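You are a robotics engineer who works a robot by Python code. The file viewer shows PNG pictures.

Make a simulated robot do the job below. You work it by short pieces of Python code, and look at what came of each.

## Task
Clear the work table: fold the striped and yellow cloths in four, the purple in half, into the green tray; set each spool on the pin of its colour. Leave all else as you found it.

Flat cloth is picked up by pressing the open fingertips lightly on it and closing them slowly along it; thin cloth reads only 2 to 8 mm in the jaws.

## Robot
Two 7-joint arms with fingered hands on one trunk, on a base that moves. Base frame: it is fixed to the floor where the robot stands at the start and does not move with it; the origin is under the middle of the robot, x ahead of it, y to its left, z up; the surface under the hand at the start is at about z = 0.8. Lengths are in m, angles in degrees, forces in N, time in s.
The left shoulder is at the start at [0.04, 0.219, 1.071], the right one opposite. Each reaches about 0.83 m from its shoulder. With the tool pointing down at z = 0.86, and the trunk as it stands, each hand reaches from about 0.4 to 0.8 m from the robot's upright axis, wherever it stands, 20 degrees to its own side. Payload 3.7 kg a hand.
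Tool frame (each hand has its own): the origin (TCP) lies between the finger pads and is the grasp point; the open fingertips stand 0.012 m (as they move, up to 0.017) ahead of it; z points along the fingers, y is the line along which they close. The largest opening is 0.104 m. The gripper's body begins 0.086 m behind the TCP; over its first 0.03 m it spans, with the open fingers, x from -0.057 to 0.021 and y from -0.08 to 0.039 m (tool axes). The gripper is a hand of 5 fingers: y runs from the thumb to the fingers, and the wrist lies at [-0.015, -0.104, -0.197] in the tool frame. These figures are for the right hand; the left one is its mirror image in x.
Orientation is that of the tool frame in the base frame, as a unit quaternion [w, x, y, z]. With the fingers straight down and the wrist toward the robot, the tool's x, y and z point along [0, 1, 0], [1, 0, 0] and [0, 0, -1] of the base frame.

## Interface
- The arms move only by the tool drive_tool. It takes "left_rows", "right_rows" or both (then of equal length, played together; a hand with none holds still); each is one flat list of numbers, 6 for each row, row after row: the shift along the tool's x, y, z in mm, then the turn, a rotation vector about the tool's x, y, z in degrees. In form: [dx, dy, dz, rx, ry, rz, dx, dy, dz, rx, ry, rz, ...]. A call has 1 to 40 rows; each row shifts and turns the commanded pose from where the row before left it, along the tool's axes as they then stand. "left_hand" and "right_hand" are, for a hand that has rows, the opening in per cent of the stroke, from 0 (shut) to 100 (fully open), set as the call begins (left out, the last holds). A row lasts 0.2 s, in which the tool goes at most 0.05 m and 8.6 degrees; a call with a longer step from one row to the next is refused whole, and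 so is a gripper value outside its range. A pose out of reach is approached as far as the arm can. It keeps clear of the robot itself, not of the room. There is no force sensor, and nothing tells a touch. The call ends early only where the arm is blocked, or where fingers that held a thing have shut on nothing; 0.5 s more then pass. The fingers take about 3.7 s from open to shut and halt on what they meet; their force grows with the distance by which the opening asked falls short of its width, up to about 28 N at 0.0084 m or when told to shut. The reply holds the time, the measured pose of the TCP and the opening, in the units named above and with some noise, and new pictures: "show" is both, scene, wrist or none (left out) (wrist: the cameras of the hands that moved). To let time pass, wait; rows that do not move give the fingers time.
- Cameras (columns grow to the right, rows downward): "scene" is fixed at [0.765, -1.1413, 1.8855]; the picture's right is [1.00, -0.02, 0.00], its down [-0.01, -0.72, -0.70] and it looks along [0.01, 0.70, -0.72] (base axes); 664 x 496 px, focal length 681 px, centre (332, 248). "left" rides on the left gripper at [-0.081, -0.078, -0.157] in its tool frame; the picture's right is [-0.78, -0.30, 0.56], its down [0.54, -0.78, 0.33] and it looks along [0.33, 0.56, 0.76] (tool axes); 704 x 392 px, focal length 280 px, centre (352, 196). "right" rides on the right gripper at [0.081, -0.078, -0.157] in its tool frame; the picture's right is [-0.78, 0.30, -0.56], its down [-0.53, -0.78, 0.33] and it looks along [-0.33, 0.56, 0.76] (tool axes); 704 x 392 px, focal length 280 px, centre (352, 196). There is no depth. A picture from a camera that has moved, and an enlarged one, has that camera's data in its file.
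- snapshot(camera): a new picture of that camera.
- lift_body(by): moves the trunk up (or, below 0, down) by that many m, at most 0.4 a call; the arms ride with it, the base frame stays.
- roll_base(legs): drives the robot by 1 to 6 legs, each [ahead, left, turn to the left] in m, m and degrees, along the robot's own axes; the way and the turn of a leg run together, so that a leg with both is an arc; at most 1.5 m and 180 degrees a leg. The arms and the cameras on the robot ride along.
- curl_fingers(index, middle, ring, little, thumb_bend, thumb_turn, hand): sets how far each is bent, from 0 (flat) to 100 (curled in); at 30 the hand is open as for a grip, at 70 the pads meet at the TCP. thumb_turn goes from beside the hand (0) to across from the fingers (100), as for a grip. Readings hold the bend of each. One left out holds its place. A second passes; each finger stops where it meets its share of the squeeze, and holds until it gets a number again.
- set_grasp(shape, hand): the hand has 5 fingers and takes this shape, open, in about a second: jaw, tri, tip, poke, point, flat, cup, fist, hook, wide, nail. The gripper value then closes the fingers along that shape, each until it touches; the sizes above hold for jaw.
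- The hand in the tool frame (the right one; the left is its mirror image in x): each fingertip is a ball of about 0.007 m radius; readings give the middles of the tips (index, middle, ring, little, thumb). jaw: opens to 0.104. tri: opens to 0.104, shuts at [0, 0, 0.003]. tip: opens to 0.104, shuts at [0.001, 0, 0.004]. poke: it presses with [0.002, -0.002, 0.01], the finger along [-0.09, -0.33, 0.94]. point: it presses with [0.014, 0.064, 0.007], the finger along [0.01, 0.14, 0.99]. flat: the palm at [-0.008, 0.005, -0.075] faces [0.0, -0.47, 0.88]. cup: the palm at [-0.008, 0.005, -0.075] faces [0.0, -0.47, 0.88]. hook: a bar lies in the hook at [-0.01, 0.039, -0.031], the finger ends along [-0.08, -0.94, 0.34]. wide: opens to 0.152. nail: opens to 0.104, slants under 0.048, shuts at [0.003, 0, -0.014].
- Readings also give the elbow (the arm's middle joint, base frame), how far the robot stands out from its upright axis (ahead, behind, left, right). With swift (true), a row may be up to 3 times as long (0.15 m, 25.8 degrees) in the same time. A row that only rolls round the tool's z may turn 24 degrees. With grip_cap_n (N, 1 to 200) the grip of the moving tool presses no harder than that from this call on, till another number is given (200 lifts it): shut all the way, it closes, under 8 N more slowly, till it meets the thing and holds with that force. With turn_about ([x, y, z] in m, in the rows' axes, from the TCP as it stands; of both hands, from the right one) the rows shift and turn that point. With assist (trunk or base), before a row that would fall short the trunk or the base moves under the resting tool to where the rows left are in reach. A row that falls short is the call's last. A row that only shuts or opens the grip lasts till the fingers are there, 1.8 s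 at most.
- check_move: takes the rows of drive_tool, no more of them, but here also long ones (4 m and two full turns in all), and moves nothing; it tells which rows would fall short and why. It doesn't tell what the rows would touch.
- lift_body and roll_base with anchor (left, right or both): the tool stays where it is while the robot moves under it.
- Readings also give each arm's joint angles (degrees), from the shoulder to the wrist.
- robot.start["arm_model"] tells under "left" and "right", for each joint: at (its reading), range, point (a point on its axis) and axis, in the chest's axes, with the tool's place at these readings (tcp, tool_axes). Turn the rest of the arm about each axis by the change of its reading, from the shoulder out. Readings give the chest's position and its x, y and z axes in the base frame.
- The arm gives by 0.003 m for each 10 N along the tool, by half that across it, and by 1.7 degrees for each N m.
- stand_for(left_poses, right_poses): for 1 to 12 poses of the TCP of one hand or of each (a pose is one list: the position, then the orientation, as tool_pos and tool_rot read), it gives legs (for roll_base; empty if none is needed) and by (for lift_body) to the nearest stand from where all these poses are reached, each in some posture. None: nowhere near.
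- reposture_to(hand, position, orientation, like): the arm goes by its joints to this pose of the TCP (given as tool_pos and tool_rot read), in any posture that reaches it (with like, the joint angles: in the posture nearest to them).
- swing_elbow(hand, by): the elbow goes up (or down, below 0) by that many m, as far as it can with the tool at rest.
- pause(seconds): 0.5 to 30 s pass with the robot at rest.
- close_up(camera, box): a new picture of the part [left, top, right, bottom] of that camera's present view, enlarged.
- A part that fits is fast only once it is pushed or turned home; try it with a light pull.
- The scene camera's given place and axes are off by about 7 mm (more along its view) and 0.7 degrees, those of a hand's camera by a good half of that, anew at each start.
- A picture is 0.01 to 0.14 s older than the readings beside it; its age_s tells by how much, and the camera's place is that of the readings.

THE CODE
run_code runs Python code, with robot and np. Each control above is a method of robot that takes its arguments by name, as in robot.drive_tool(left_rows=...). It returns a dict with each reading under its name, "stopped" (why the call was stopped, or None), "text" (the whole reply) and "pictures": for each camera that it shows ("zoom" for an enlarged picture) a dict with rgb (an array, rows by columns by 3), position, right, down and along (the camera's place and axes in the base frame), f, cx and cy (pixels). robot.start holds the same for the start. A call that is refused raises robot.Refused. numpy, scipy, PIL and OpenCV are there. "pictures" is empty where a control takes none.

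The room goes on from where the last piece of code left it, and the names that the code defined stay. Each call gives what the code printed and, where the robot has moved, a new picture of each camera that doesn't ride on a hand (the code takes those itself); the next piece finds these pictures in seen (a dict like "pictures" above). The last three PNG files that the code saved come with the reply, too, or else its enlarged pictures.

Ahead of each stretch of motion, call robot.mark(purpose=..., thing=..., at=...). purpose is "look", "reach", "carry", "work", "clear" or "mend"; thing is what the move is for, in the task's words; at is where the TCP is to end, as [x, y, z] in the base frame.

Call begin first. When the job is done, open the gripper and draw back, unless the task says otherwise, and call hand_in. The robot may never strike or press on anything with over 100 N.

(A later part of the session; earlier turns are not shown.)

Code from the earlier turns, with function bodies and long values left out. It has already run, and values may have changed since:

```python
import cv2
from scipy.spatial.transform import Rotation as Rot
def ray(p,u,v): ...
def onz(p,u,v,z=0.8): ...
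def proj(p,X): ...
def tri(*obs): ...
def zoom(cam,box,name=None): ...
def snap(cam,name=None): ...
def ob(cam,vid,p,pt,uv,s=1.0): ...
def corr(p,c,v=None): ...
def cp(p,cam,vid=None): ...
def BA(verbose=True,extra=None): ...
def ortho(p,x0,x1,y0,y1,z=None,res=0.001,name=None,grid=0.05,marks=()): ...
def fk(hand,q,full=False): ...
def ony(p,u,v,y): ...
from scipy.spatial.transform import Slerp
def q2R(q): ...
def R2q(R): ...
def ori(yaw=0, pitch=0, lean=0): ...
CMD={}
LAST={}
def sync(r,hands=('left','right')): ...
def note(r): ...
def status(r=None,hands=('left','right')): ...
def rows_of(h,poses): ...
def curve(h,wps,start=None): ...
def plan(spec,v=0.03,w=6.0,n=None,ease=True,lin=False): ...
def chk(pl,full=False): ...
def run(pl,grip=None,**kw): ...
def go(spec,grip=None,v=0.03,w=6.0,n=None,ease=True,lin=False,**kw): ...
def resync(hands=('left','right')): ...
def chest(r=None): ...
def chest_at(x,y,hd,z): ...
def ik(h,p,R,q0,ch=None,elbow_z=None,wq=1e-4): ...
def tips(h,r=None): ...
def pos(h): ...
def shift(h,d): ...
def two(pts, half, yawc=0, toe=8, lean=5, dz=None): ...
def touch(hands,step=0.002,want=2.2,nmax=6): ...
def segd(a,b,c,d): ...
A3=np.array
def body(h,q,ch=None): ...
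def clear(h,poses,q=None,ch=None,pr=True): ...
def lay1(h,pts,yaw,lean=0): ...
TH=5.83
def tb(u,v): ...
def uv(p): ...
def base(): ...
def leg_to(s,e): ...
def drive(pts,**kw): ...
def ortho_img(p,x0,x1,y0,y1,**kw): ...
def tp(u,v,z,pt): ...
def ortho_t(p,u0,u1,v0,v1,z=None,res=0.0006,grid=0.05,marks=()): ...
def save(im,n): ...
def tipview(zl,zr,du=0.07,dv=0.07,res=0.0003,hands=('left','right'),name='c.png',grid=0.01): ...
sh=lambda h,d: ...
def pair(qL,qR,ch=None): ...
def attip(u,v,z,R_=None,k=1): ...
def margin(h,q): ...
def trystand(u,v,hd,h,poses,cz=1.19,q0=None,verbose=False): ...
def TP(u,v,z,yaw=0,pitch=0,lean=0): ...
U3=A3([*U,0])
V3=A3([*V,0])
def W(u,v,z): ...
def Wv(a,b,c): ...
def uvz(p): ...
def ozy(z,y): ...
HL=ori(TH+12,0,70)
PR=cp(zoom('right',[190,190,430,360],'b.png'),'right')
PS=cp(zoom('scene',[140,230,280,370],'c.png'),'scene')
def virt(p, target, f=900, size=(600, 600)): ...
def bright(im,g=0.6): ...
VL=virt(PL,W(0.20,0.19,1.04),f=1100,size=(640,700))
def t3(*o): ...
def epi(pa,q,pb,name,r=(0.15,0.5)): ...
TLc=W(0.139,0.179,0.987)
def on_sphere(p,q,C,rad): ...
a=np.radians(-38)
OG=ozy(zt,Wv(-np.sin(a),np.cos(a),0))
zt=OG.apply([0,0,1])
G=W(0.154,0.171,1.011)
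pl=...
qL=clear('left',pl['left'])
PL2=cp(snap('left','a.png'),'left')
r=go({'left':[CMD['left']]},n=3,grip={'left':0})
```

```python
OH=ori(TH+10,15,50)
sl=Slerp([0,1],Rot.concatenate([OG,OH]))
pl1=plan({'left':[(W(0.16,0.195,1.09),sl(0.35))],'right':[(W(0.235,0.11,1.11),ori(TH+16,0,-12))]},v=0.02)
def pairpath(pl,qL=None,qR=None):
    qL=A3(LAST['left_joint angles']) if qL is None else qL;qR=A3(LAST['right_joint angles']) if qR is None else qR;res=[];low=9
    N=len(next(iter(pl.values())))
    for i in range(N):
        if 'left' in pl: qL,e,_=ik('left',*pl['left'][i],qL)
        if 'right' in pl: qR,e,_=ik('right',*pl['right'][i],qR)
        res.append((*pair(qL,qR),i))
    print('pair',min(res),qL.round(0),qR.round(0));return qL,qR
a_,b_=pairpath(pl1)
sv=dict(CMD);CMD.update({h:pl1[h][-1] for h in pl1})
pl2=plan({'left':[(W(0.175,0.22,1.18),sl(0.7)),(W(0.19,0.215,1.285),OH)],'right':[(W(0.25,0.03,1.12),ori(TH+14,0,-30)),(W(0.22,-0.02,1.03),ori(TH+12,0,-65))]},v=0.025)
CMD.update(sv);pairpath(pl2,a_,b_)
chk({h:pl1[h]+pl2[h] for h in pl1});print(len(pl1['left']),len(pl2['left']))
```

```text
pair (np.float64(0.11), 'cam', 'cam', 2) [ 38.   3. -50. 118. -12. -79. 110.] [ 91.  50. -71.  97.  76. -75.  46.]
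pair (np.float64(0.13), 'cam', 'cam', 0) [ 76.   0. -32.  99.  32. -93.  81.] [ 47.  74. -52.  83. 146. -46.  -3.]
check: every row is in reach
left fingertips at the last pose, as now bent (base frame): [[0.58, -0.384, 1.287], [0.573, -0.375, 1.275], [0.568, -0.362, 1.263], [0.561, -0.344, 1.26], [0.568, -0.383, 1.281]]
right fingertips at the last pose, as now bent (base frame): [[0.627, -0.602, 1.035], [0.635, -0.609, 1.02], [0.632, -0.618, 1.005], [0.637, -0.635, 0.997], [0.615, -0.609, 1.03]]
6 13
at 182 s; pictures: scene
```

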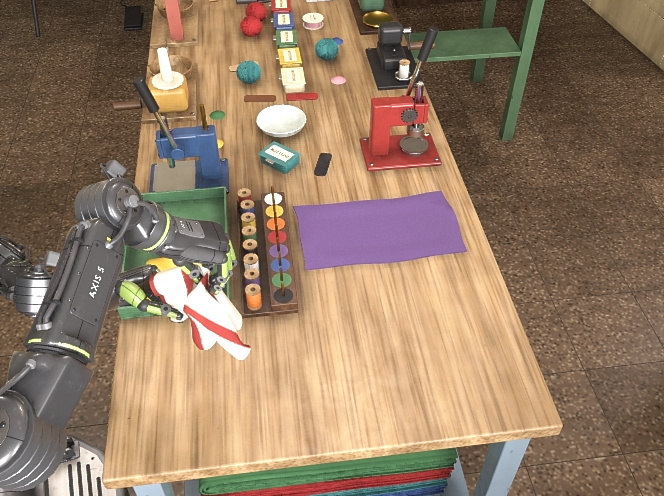

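```python
robot.mark(purpose='mend',thing='striped cloth',at=list(W(0.19,0.215,1.285)))
r=run(pl1)
r=go({'right':[CMD['right']]},n=2,grip={'right':55})
pl2=plan({'left':[(W(0.175,0.22,1.18),sl(0.7)),(W(0.19,0.215,1.285),OH)],'right':[(W(0.25,0.03,1.12),ori(TH+14,0,-30)),(W(0.22,-0.02,1.03),ori(TH+12,0,-65))]},v=0.025)
r=run(pl2);status()
PL=cp(snap('left','a.png'),'left');PR=cp(snap('right','b.png'),'right');PS=cp(zoom('scene',[60,130,300,400],'c.png'),'scene')
```

```text
t 189.5 stopped None base [0.0379, -0.4529, 17.2] chest z 1.19
  left [ 0.5735 -0.3784  1.2856] err mm [-0.3 -0.8  0.6] deg [ 0.  -0.2  0.1] w 0.0 bend [69.0, 71.0, 72.0, 72.0, 71.0, 100.0] 
     q [86.2, 12.2, -47.2, 99.8, 43.8, -82.8, 94.6] elbow [0.296, -0.091, 1.1829]
  right [ 0.6272 -0.6088  1.0309] err mm [-0.3 -0.5  0.9] deg [ 0.2 -0.2  0.1] w 0.0563 bend [48.0, 48.0, 48.0, 48.0, 50.0, 100.0] 
     q [47.7, 74.4, -53.0, 84.4, 147.4, -45.3, -3.3] elbow [0.3071, -0.9159, 1.1321]
at 191 s; pictures: scene, a.png, b.png, c.png
```

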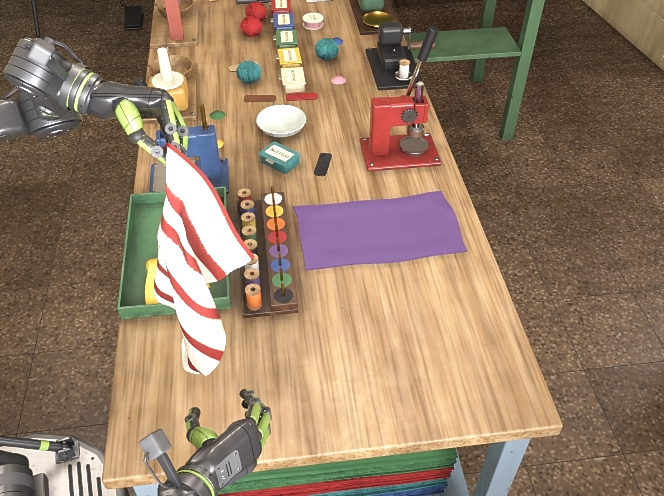

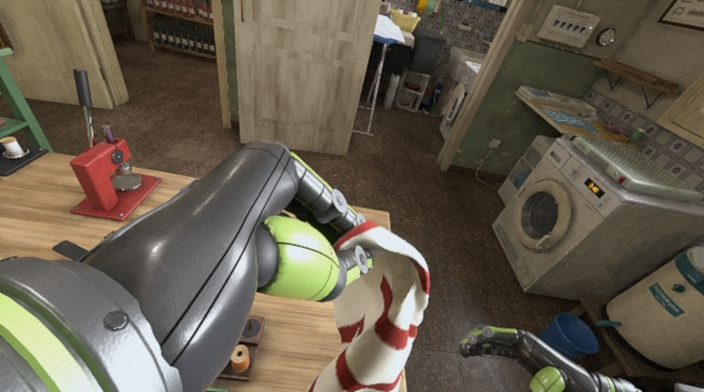

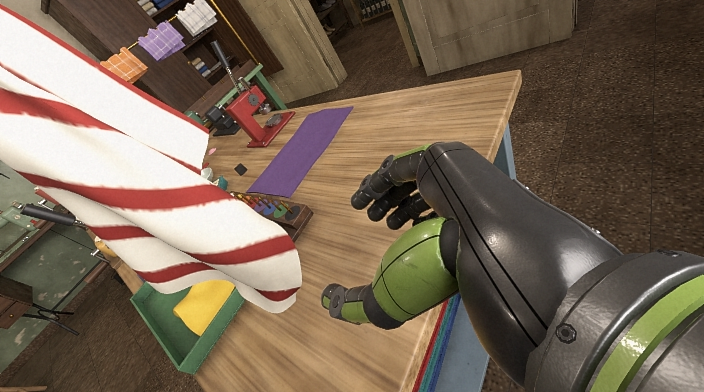

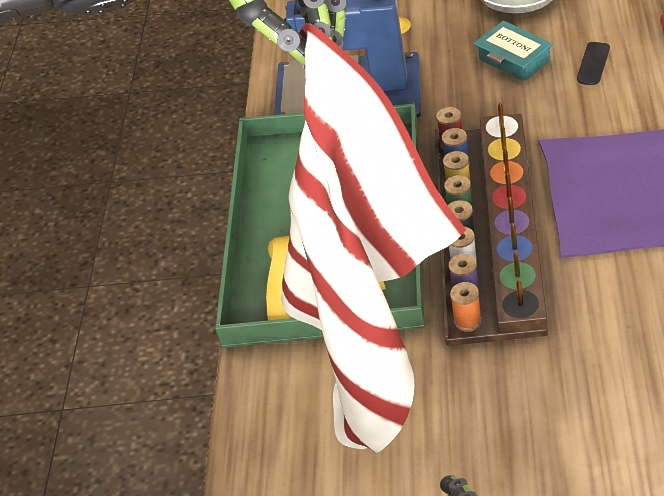

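```python
PS=cp(zoom('scene',[150,170,290,310],'c.png'),'scene');PR=cp(zoom('right',[0,20,300,240],'b.png'),'right')
PS0=cp(zoom('scene',[60,130,300,400]),'scene');PR0=cp(snap('right'),'right')
TRc=t3((PS0,463,231),(PR0,209,131));S2c=t3((PS0,414,266),(PR0,201,170));S2d=t3((PS0,400,278),(PR0,200,176))
im=PS0['rgb'].copy()
for q,c in [((209,131),(0,0,255)),((203,165),(0,160,0)),((150,97),(255,0,255)),((100,68),(0,200,200))]:
    for x in epi(PR0,q,PS0,'',r=(0.25,0.6)): cv2.circle(im,(int(x[0]),int(x[1])),2,c,-1)
save(im,'a.png');save(PR['rgb'],'b.png');save(PS['rgb'],'c.png')
```

```text
[0.2819 0.2024 1.0894] [0.0007, 0.0007]
[0.2374 0.1826 1.072 ] [0.0007, 0.0007]
[0.2269 0.1675 1.074 ] [0.0024, 0.0024]
at 191 s; pictures: a.png, b.png, c.png
```

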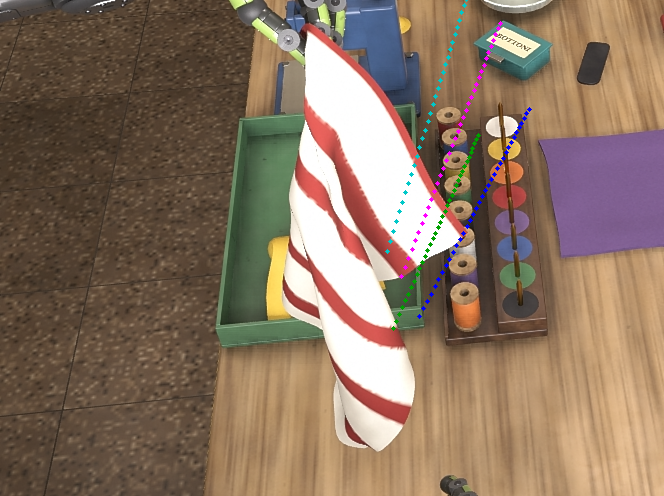

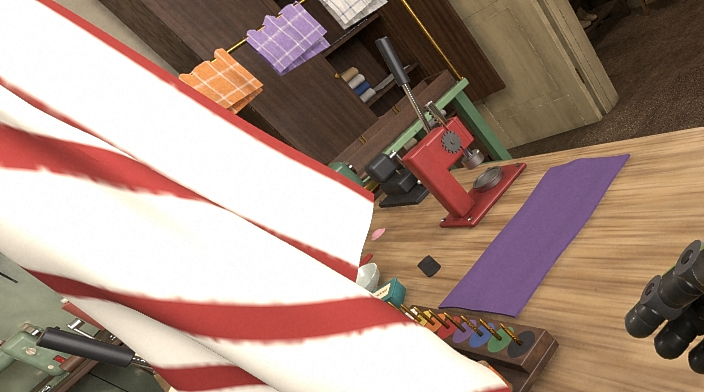

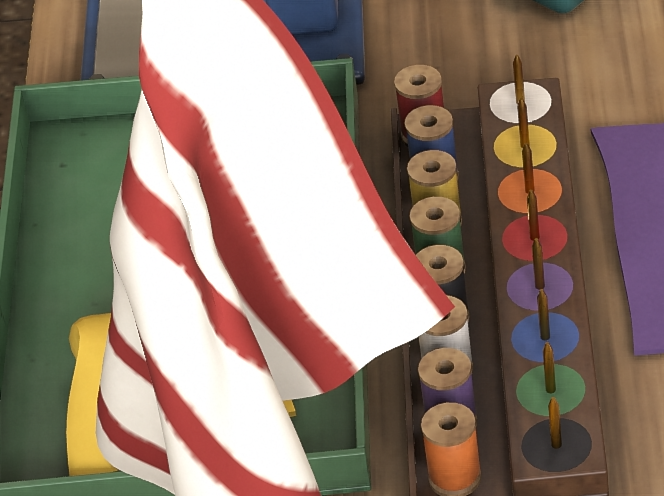

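```python
OH2=ori(TH-45,15,50);gL=W(0.11,0.23,1.27)
rot=Rot.from_euler('z',-55,degrees=True);TRp=gL+rot.apply(TRc-CMD['left'][0]);print(uvz(TRp))
ORg=ori(TH+55,0,-60);zt=ORg.apply([0,0,1])
pl=plan({'left':[(gL,OH2)],'right':[(TRp-0.085*zt,ORg)]},v=0.02,w=4.5)
chk(pl);pairpath(pl);print(len(pl['left']))
robot.mark(purpose='mend',thing='striped cloth',at=list(TRp))
r=run(pl,grip={'right':42});status()
PL=cp(snap('left','a.png'),'left');PR=cp(snap('right','b.png'),'right');PS=cp(zoom('scene',[40,150,260,370],'c.png'),'scene')
print(proj(PR,TRp),proj(PS,TRp))
```

```text
[0.1524 0.1475 1.0744]
check: every row is in reach
left fingertips at the last pose, as now bent (base frame): [[0.491, -0.38, 1.272], [0.495, -0.37, 1.26], [0.502, -0.358, 1.248], [0.513, -0.342, 1.245], [0.486, -0.371, 1.266]]
right fingertips at the last pose, as now bent (base frame): [[0.619, -0.45, 1.121], [0.626, -0.455, 1.106], [0.636, -0.46, 1.094], [0.655, -0.466, 1.087], [0.587, -0.516, 1.116]]
pair (np.float64(0.24), 'palm', 'palm', 15) [ 78.  13. -31.  83.  96. -82.  33.] [ 79.  39. -60.  49. 134. -92.  -7.]
16
t 194.7 stopped None base [0.0379, -0.4529, 17.2] chest z 1.1904
  left [ 0.4918 -0.3717  1.2698] err mm [-0.9 -0.9 -0.2] deg [0.2 0.2 0.1] w 0.0 bend [68.0, 71.0, 72.0, 72.0, 72.0, 100.0] 
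     q [78.1, 13.7, -31.9, 84.0, 96.3, -81.2, 34.4] elbow [0.286, -0.0801, 1.144]
  right [ 0.6067 -0.4842  1.1174] err mm [-0.8  0.2  0.5] deg [ 0.3 -0.2  0.1] w 0.0437 bend [53.0, 53.0, 53.0, 53.0, 54.0, 100.0] 
     q [78.5, 39.9, -58.8, 51.2, 134.1, -91.4, -6.9] elbow [0.4361, -0.76, 1.15]
[299.4571 260.8607] [378.2604 328.9365]
at 196 s; pictures: scene, a.png, b.png, c.png
```

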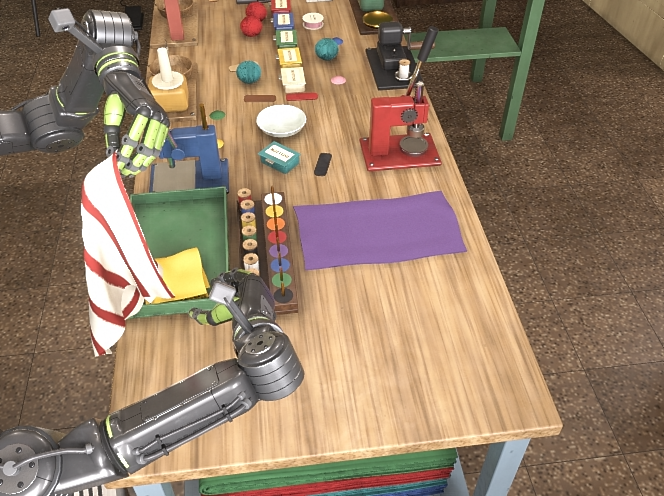

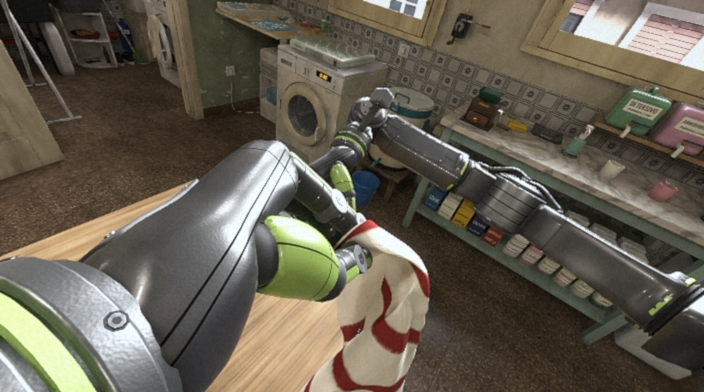

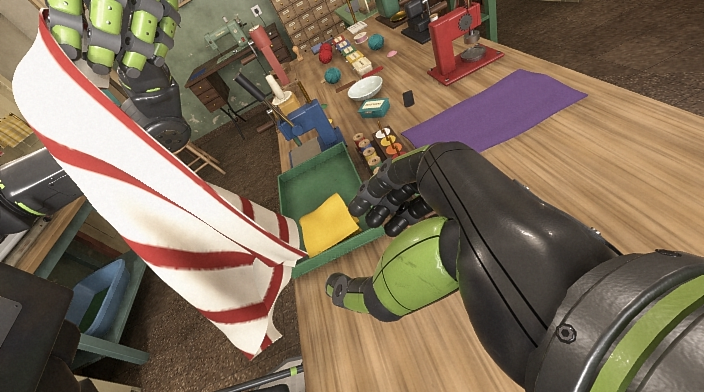

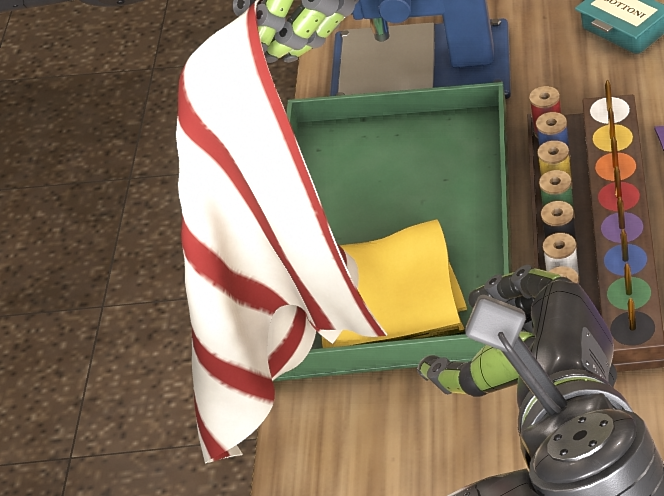

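```python
PR=cp(zoom('right',[200,170,400,320],'a.png'),'right');PS=cp(zoom('scene',[110,240,200,330],'b.png'),'scene')
PS0=cp(zoom('scene',[40,150,260,370]),'scene');PR0=cp(snap('right'),'right')
TRc=t3((PS0,385,335),(PR0,307,256));S2=t3((PS0,333,330),(PR0,275,262))
im=PS0['rgb'].copy()
for q,c in [((307,256),(0,0,255)),((270,236),(0,160,0)),((285,263),(255,0,255))]:
    for x in epi(PR0,q,PS0,'',r=(0.2,0.45)): cv2.circle(im,(int(x[0]),int(x[1])),2,c,-1)
save(im,'c.png');save(PR['rgb'],'a.png');save(PS['rgb'],'b.png')
```

```text
[0.1536 0.16   1.0573] [0.0027, 0.0027]
[0.1177 0.171  1.0567] [0.0038, 0.0038]
at 197 s; pictures: c.png, a.png, b.png
```

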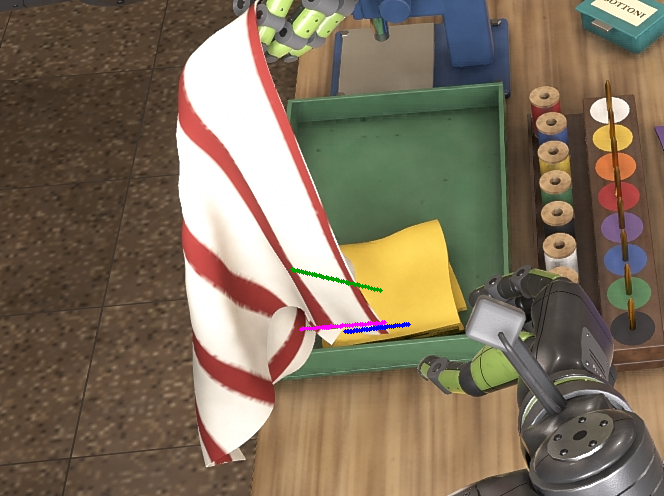

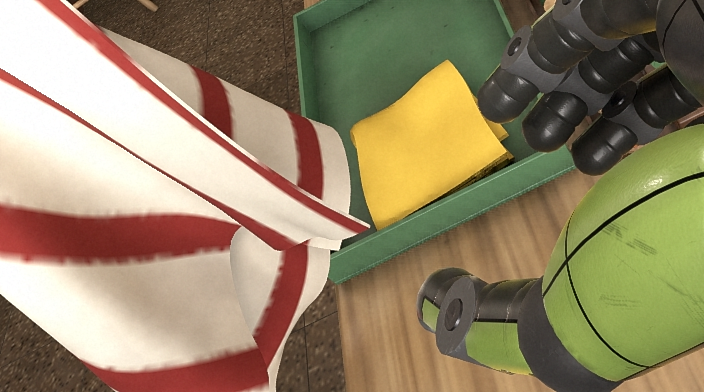

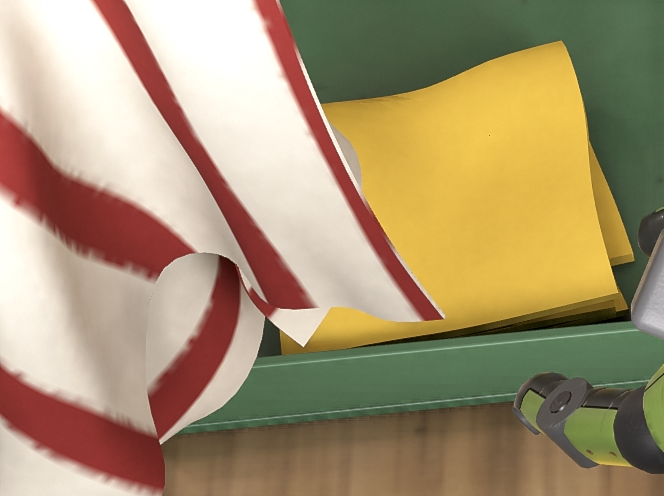

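```python
TRc=t3((PS,444,318),(PR,370,228));S2=t3((PS,316,307),(PR,296,243));S2b=t3((PS,275,306),(PR,277,251))
# a hem point by epipolar match
o,d=ray(PR,260,160);best=None
for t in np.linspace(0.2,0.4,400):
    q=proj(PS,o+d*t)
    for s in np.linspace(0,1,50):
        hq=A3([np.interp(s,[0,.4,1],[444,372,322]),np.interp(s,[0,.4,1],[318,215,100])]);e=np.linalg.norm(q-hq)
        if best is None or e<best[0]: best=(e,o+d*t)
print(best[0],uvz(best[1]));hd_=best[1]-TRc;hd_/=np.linalg.norm(hd_);sd_=S2-TRc;sd_/=np.linalg.norm(sd_);nn=np.cross(hd_,sd_);nn/=np.linalg.norm(nn)
tv=lambda x:A3([x@U3,x@V3,x[2]])
print(tv(hd_),tv(sd_),tv(nn),np.degrees(np.arccos(hd_@sd_)),'tool y',tv(CMD['right'][1].apply([0,1,0])),'z',tv(CMD['right'][1].apply([0,0,1])))
```

```text
[0.1588 0.1487 1.0704] [0.0016, 0.0016]
[0.1195 0.1726 1.0537] [0.0021, 0.0021]
[0.1061 0.1803 1.0466] [0.0018, 0.0018]
0.8257072396008921 [0.1416 0.1637 1.1108]
[-0.3711  0.3236  0.8704] [-0.8037  0.488  -0.3405] [-0.5419 -0.8366  0.08  ] 80.80425449239303 tool y [ 0.5736  0.8192 -0.    ] z [-0.7094  0.4967 -0.5   ]
at 197 s; pictures: none, as the robot has not moved
```

```python
G=TRc+0.02*hd_+0.021*sd_
robot.mark(purpose='mend',thing='striped cloth',at=list(G))
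r=go({'right':[(G-0.045*zt,ORg),(G,ORg)]},v=0.016)
r=go({'right':[CMD['right']]},n=3,grip={'right':0});status(hands=['right']);print(r['right_fingertips'])
zoom('right',[200,120,460,330],'a.png');zoom('scene',[80,220,240,360],'b.png');
```

```text
t 201.7 stopped None base [0.0379, -0.4529, 17.2] chest z 1.1901
  right [ 0.5231 -0.4329  1.0809] err mm [-0.5 -0.3  0.2] deg [ 0.2 -0.3 -0. ] w 0.0 bend [69.0, 70.0, 72.0, 72.0, 70.0, 100.0] 
     q [68.4, 48.1, -59.8, 82.3, 134.0, -71.4, 2.1] elbow [0.4089, -0.8039, 1.1169]
[[0.0055, 0.0035, 0.0046], [-0.0112, 0.0051, 0.0044], [-0.0273, 0.0006, -0.0004], [-0.0423, 0.0021, -0.0124], [-0.0006, -0.007, 0.0031]]
at 202 s; pictures: scene, a.png, b.png
```

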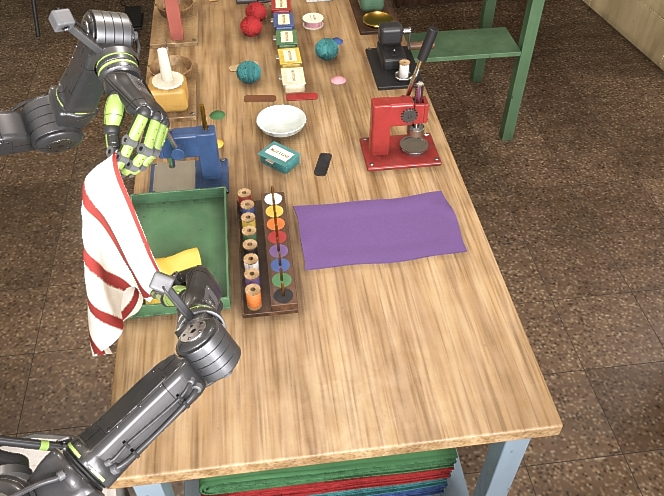

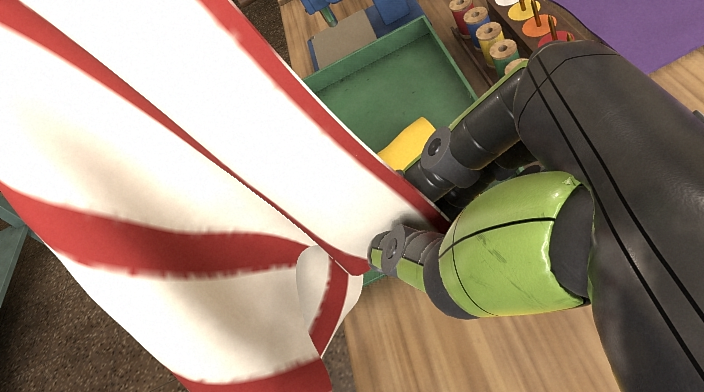

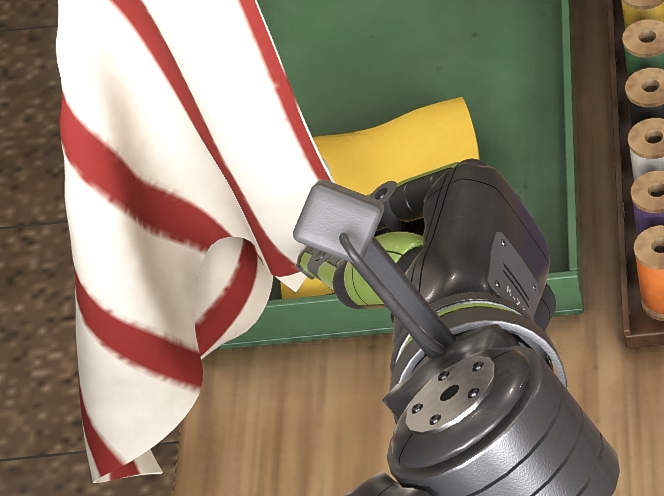

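```python
def two_t(pts,half,yaw=0,toe=0,lean=10):
    return two([(*tb(u,v),z,pt) for u,v,z,pt in pts],half,yawc=TH+yaw,toe=toe,lean=lean)
sp=two_t([(0.11,0.112,1.185,8)],0.119)
pl=plan(sp,v=0.02,w=5);chk(pl);pairpath(pl)
robot.mark(purpose='mend',thing='striped cloth',at=list(W(0.11,0.112,1.185)))
r=run(pl);status()
PL=cp(snap('left','a.png'),'left');PR=cp(snap('right','b.png'),'right');PS=cp(zoom('scene',[20,180,300,496],'c.png'),'scene')
```

```text
check: every row is in reach
left fingertips at the last pose, as now bent (base frame): [[0.497, -0.377, 1.178], [0.492, -0.361, 1.175], [0.488, -0.343, 1.176], [0.486, -0.326, 1.186], [0.487, -0.37, 1.179]]
right fingertips at the last pose, as now bent (base frame): [[0.52, -0.6, 1.185], [0.523, -0.616, 1.183], [0.519, -0.633, 1.184], [0.521, -0.651, 1.193], [0.51, -0.608, 1.185]]
pair (np.float64(0.079), 'cam', 'cam', 19) [  92.   13.  -60.  107.   57. -101.   74.] [ 99.  74. -59. 128.  79. -92.  66.]
t 206.5 stopped None base [0.0379, -0.4529, 17.2] chest z 1.1909
  left [ 0.4915 -0.3705  1.1816] err mm [-1.1 -0.7  0.1] deg [0.3 0.2 0.2] w 0.0 bend [68.0, 71.0, 72.0, 72.0, 72.0, 100.0] 
     q [92.9, 13.3, -60.2, 107.0, 57.5, -100.6, 74.8] elbow [0.293, -0.0879, 1.217]
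  right [ 0.5164 -0.6072  1.1884] err mm [-0.3 -0.6 -0.1] deg [ 0.1 -0.2 -0.1] w 0.0 bend [69.0, 71.0, 72.0, 72.0, 70.0, 100.0] 
     q [98.5, 74.3, -58.4, 128.4, 78.8, -92.8, 66.2] elbow [0.323, -0.9099, 1.2172]
at 208 s; pictures: scene, a.png, b.png, c.png
```

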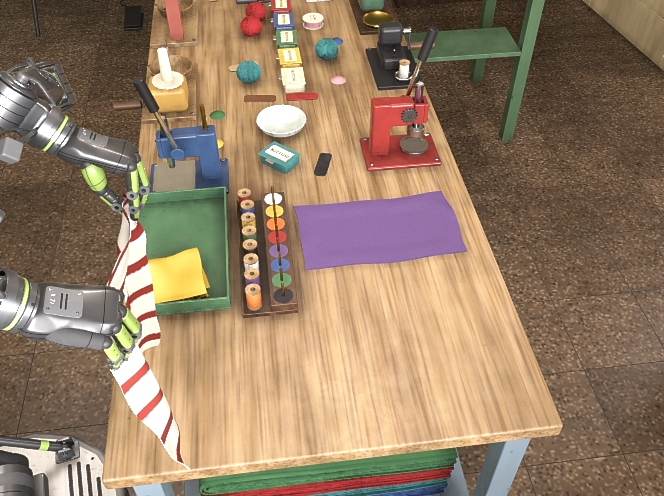

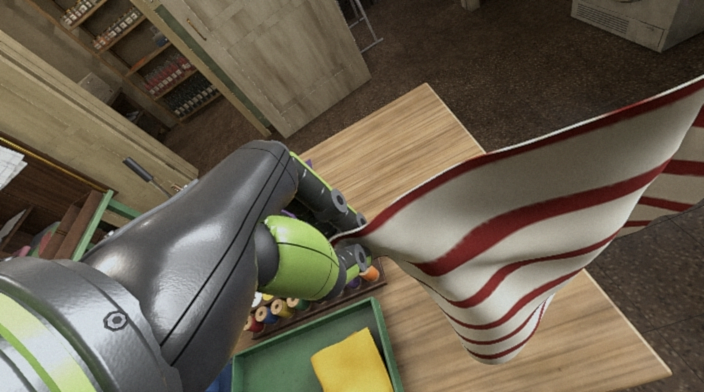

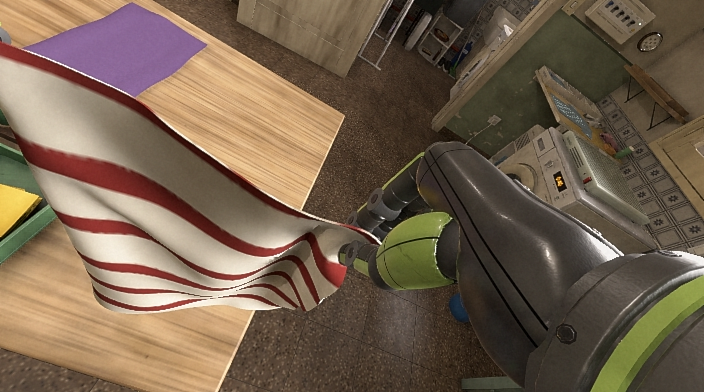

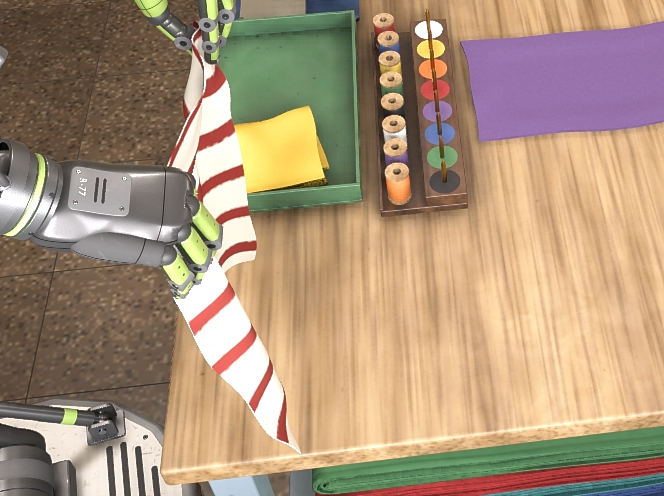

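```python
K=t3((PL,483,154),(PR,138,96))
pl_,pr_=pos('left'),pos('right');print(np.linalg.norm(K-pl_)+np.linalg.norm(K-pr_),np.linalg.norm(pl_-pr_))
def onzz(p,q,z): return uvz(onz(p,*q,z)).round(3)
for z in(0.83,0.845,0.86): print(z,'BRs',onzz(PS,(301,454),z),'BLs',onzz(PS,(256,259),z),'Lcam',onzz(PL,(495,364),z),onzz(PL,(556,293),z),'Rcam',onzz(PR,(105,310),z),onzz(PR,(305,310),z))
zoom('left',[320,150,640,392],'a.png');zoom('right',[30,130,400,340],'b.png');zoom('scene',[70,170,210,370],'c.png');
```

```text
[0.1147 0.1353 1.2128] [0.0021, 0.0021]
0.24531373601013162 0.23810321291406378
0.83 BRs [ 0.152 -0.016  0.83 ] BLs [0.096 0.241 0.83 ] Lcam [0.061 0.191 0.83 ] [0.12  0.066 0.83 ] Rcam [0.072 0.188 0.83 ] [ 0.171 -0.08   0.83 ]
0.845 BRs [ 0.155 -0.024  0.845] BLs [0.099 0.23  0.845] Lcam [0.06  0.19  0.845] [0.116 0.069 0.845] Rcam [0.07  0.184 0.845] [ 0.166 -0.076  0.845]
0.86 BRs [ 0.157 -0.031  0.86 ] BLs [0.102 0.218 0.86 ] Lcam [0.058 0.19  0.86 ] [0.113 0.072 0.86 ] Rcam [0.068 0.18  0.86 ] [ 0.161 -0.073  0.86 ]
at 210 s; pictures: a.png, b.png, c.png
```

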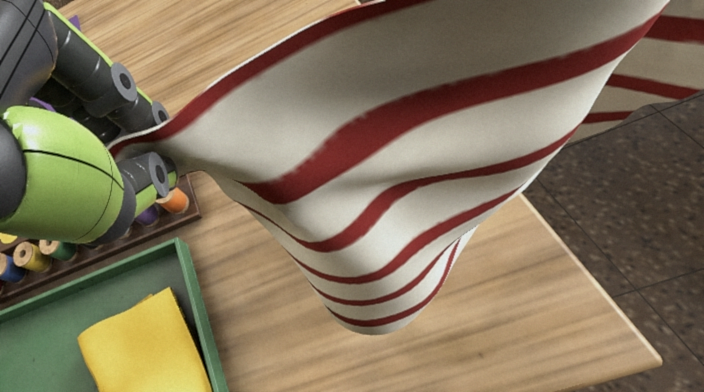

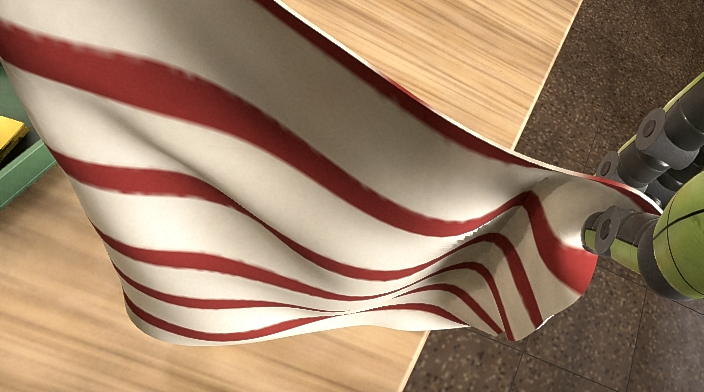

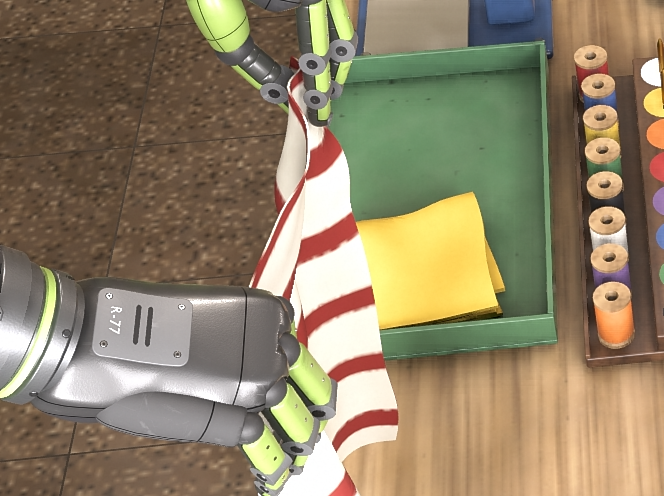

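```python
robot.mark(purpose='work',thing='striped cloth',at=list(W(0.28,0.112,1.06)))
sp=two_t([(0.115,0.112,1.155,10),(0.165,0.112,1.135,12),(0.22,0.112,1.112,14),(0.275,0.112,1.075,16)],0.123,lean=1)
pl=plan(sp,v=0.018);chk(pl);pairpath(pl)
r=run(pl);status()
PL=cp(snap('left','a.png'),'left');PR=cp(snap('right','b.png'),'right');PS=cp(zoom('scene',[90,220,330,496],'c.png'),'scene')
```

```text
check: every row is in reach
left fingertips at the last pose, as now bent (base frame): [[0.662, -0.356, 1.069], [0.655, -0.339, 1.068], [0.652, -0.322, 1.07], [0.648, -0.307, 1.083], [0.651, -0.349, 1.069]]
right fingertips at the last pose, as now bent (base frame): [[0.686, -0.587, 1.076], [0.686, -0.603, 1.076], [0.684, -0.62, 1.079], [0.684, -0.637, 1.09], [0.675, -0.595, 1.074]]
pair (np.float64(0.039), 'cam', 'cam', 5) [ 86.   5. -76.  77.  38. -73.  61.] [ 83.  63. -72. 108.  47. -71.  59.]
t 213.5 stopped None base [0.0379, -0.4529, 17.2] chest z 1.1902
  left [ 0.6555 -0.349   1.0714] err mm [-0.8  0.1 -0.1] deg [0.2 0.1 0.1] w 0.0 bend [68.0, 71.0, 72.0, 72.0, 72.0, 100.0] 
     q [88.1, 6.3, -78.9, 77.9, 39.7, -72.8, 63.5] elbow [0.3101, -0.1249, 1.1841]
  right [ 0.6812 -0.5937  1.0793] err mm [-0.1  0.1  0.8] deg [-0.  -0.2  0.1] w 0.0 bend [69.0, 71.0, 72.0, 72.0, 70.0, 100.0] 
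     q [85.3, 63.8, -74.5, 108.6, 47.5, -70.6, 59.5] elbow [0.3711, -0.87, 1.1831]
at 214 s; pictures: scene, a.png, b.png, c.png
```

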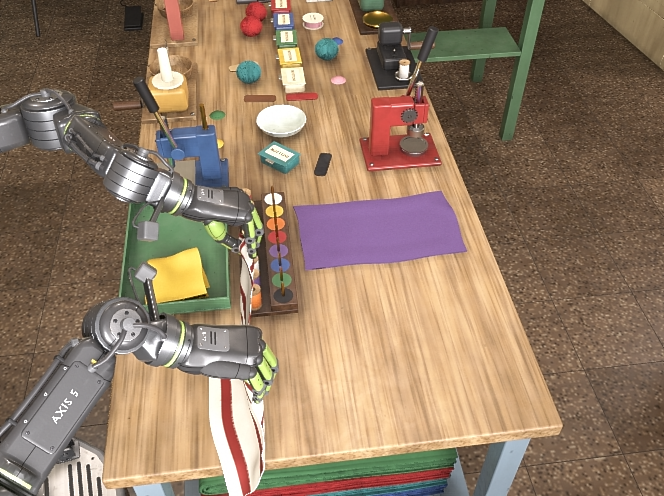

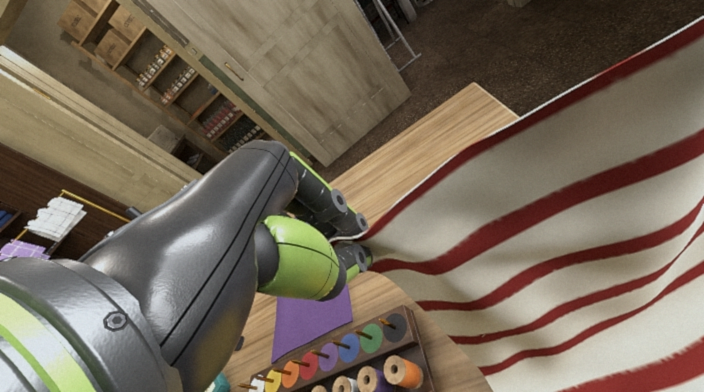

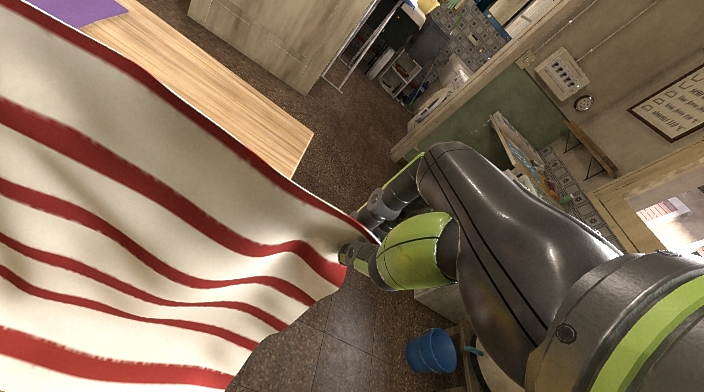

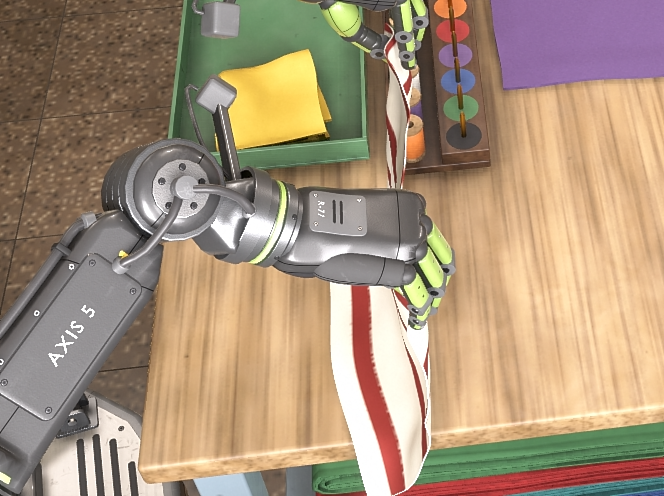

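```python
sp=two_t([(0.315,0.114,1.025,17),(0.35,0.116,0.982,18),(0.362,0.117,0.957,18)],0.123,lean=1)
pl=plan(sp,v=0.016);chk(pl)
r=run(pl);status()
PL=cp(snap('left','a.png'),'left');PR=cp(snap('right','b.png'),'right');PS=cp(zoom('scene',[130,270,380,496],'c.png'),'scene')
save(ortho_t(PS,0.08,0.48,-0.08,0.33,grid=0.02),'c.png')
```

```text
check: every row is in reach
left fingertips at the last pose, as now bent (base frame): [[0.749, -0.342, 0.951], [0.742, -0.325, 0.95], [0.738, -0.308, 0.952], [0.734, -0.293, 0.965], [0.737, -0.335, 0.95]]
right fingertips at the last pose, as now bent (base frame): [[0.772, -0.573, 0.958], [0.773, -0.589, 0.958], [0.77, -0.607, 0.961], [0.77, -0.623, 0.973], [0.762, -0.581, 0.956]]
t 217.2 stopped None base [0.0379, -0.4529, 17.2] chest z 1.1898
  left [ 0.7417 -0.3353  0.954 ] err mm [-0.6 -0.   0.5] deg [ 0.1 -0.2 -0.1] w 0.0 bend [68.0, 71.0, 72.0, 72.0, 72.0, 100.0] 
     q [78.5, -5.4, -83.4, 45.0, 33.1, -47.6, 57.8] elbow [0.3199, -0.1901, 1.1301]
  right [ 0.7669 -0.5794  0.9612] err mm [-0.4  0.6  0.7] deg [ 0.2 -0.1  0. ] w 0.0 bend [69.0, 71.0, 72.0, 72.0, 70.0, 100.0] 
     q [73.7, 52.9, -79.0, 86.5, 34.1, -51.3, 62.7] elbow [0.4011, -0.824, 1.1361]
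at 219 s; pictures: scene, a.png, b.png, c.png
```

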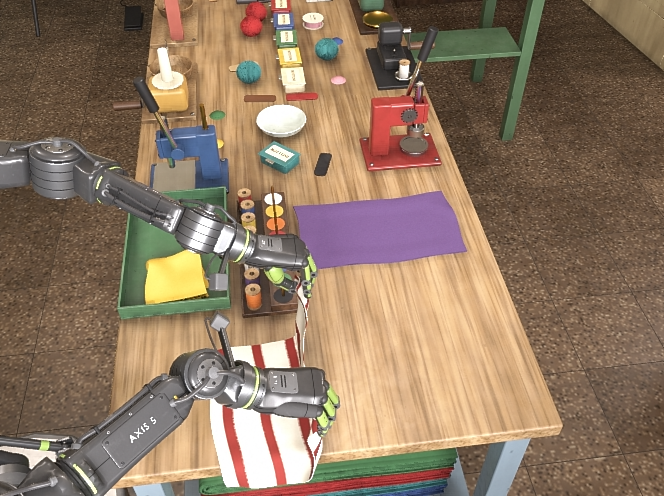

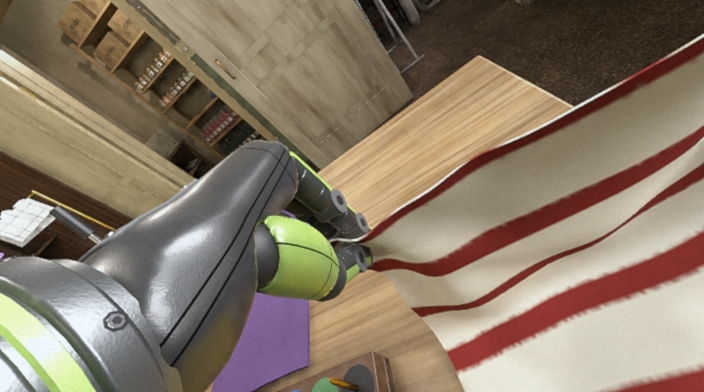

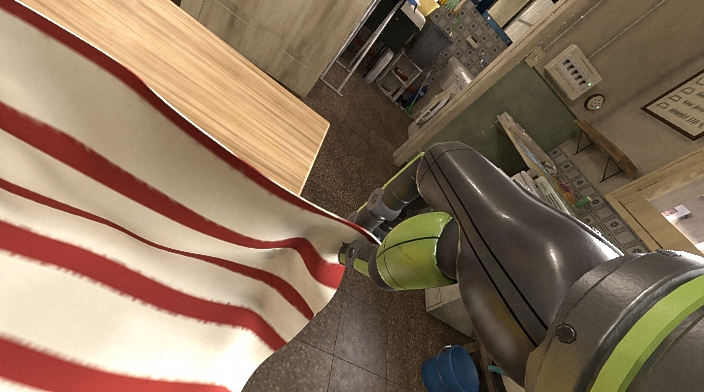

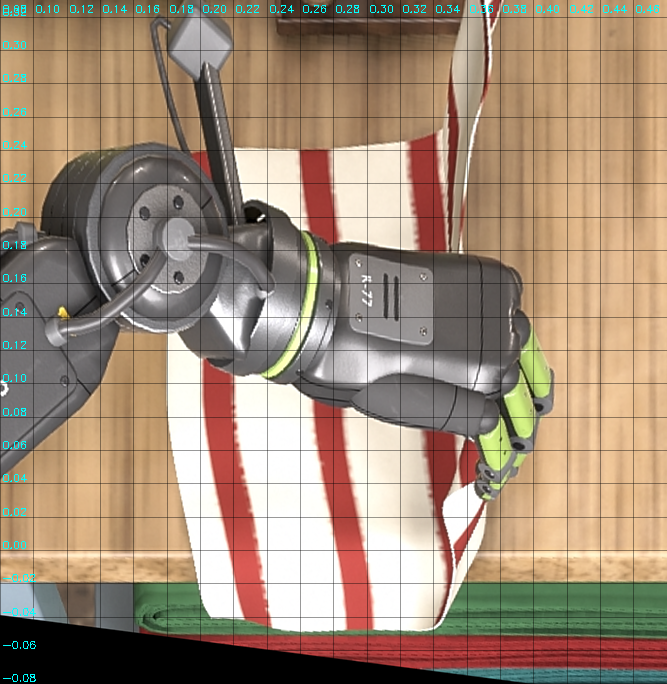

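```python
sp=two_t([(0.31,0.108,0.943,20),(0.25,0.098,0.903,23),(0.212,0.093,0.86,26),(0.204,0.092,0.838,26)],0.123,lean=1,yaw=2.5)
pl=plan(sp,v=0.016);chk(pl);pairpath(pl)
robot.mark(purpose='work',thing='striped cloth',at=list(W(0.204,0.092,0.838)))
r=run(pl);status()
PL=cp(snap('left','a.png'),'left');PR=cp(snap('right','b.png'),'right');PS=cp(zoom('scene',[130,300,360,496],'c.png'),'scene')
```

```text
check: every row is in reach
left fingertips at the last pose, as now bent (base frame): [[0.589, -0.383, 0.833], [0.582, -0.367, 0.831], [0.577, -0.349, 0.833], [0.571, -0.335, 0.845], [0.578, -0.377, 0.831]]
right fingertips at the last pose, as now bent (base frame): [[0.623, -0.613, 0.839], [0.624, -0.629, 0.839], [0.623, -0.647, 0.841], [0.621, -0.663, 0.853], [0.614, -0.622, 0.836]]
pair (np.float64(0.038), 'cam', 'cam', 6) [ 60.   8. -96.  86.  -5. -71.  94.] [ 46.  69. -82. 113. -12. -52. 101.]
t 222.4 stopped None base [0.0379, -0.4529, 17.2] chest z 1.1902
  left [ 0.5811 -0.377   0.8343] err mm [-1.3 -0.1 -0.2] deg [0.  0.  0.3] w 0.0 bend [68.0, 71.0, 72.0, 72.0, 72.0, 100.0] 
     q [60.6, 7.6, -96.7, 86.5, -4.3, -71.1, 94.6] elbow [0.268, -0.1308, 1.0331]
  right [ 0.6175 -0.6203  0.8417] err mm [-0.5 -0.   0.2] deg [ 0.1 -0.1  0.1] w 0.0 bend [69.0, 71.0, 72.0, 72.0, 70.0, 100.0] 
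     q [44.9, 68.7, -80.8, 113.3, -12.6, -51.8, 100.5] elbow [0.3171, -0.8987, 1.0979]
at 223 s; pictures: scene, a.png, b.png, c.png
```

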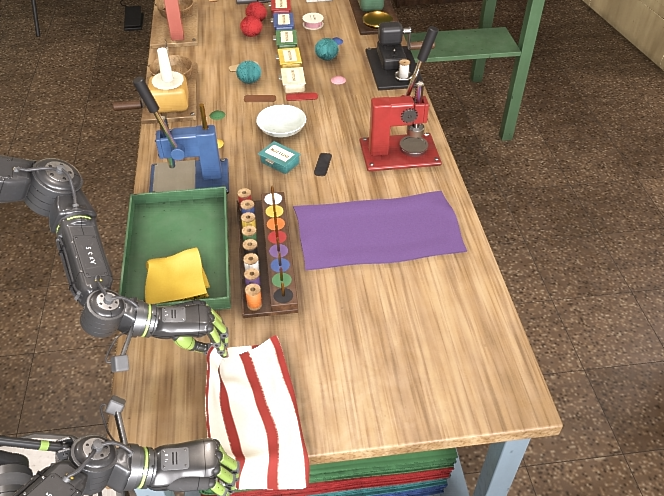

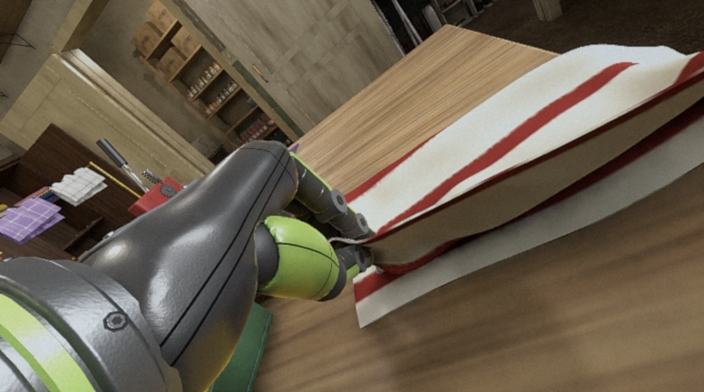

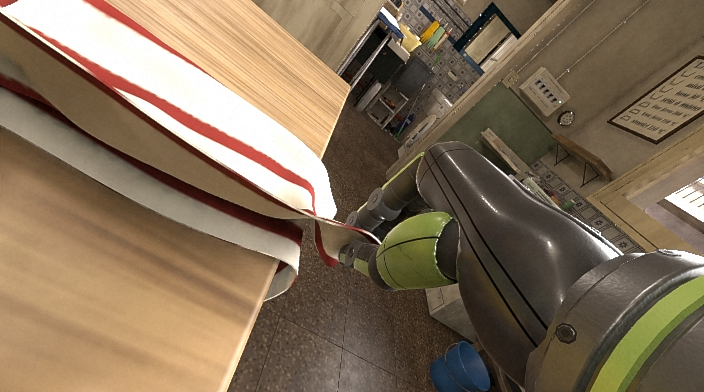

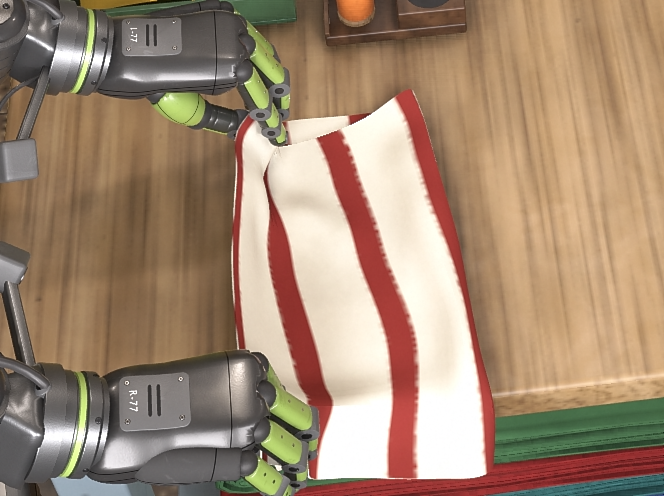

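```python
save(ortho_t(PS,0.10,0.42,-0.09,0.30,grid=0.02,res=0.0005),'c.png')
print('BL',onzz(PL,(360,328),0.7985),[onzz(PL,q,0.7985) for q in[(450,273),(560,237),(680,178)]],[onzz(PR,q,0.805) for q in[(10,130),(140,208),(278,260)]])
zoom('left',[300,120,560,340],'a.png');zoom('right',[180,130,420,320],'b.png')
for z in(0.80,0.815,0.83): print(z,onzz(PS,(412,90),z),onzz(PS,(460,270),z),onzz(PS,(493,410),z))
```

```text
BL [0.169 0.238 0.798] [array([0.181, 0.168, 0.798]), array([0.174, 0.106, 0.798]), array([0.179, 0.051, 0.798])] [array([0.186, 0.148, 0.805]), array([0.182, 0.083, 0.805]), array([0.198, 0.002, 0.805])]
0.8 [0.31  0.259 0.8  ] [0.332 0.096 0.8  ] [ 0.344 -0.013  0.8  ]
0.815 [0.31  0.248 0.815] [0.331 0.087 0.815] [ 0.343 -0.02   0.815]
0.83 [0.31  0.236 0.83 ] [0.331 0.078 0.83 ] [ 0.342 -0.028  0.83 ]
at 223 s; pictures: c.png, a.png, b.png
```

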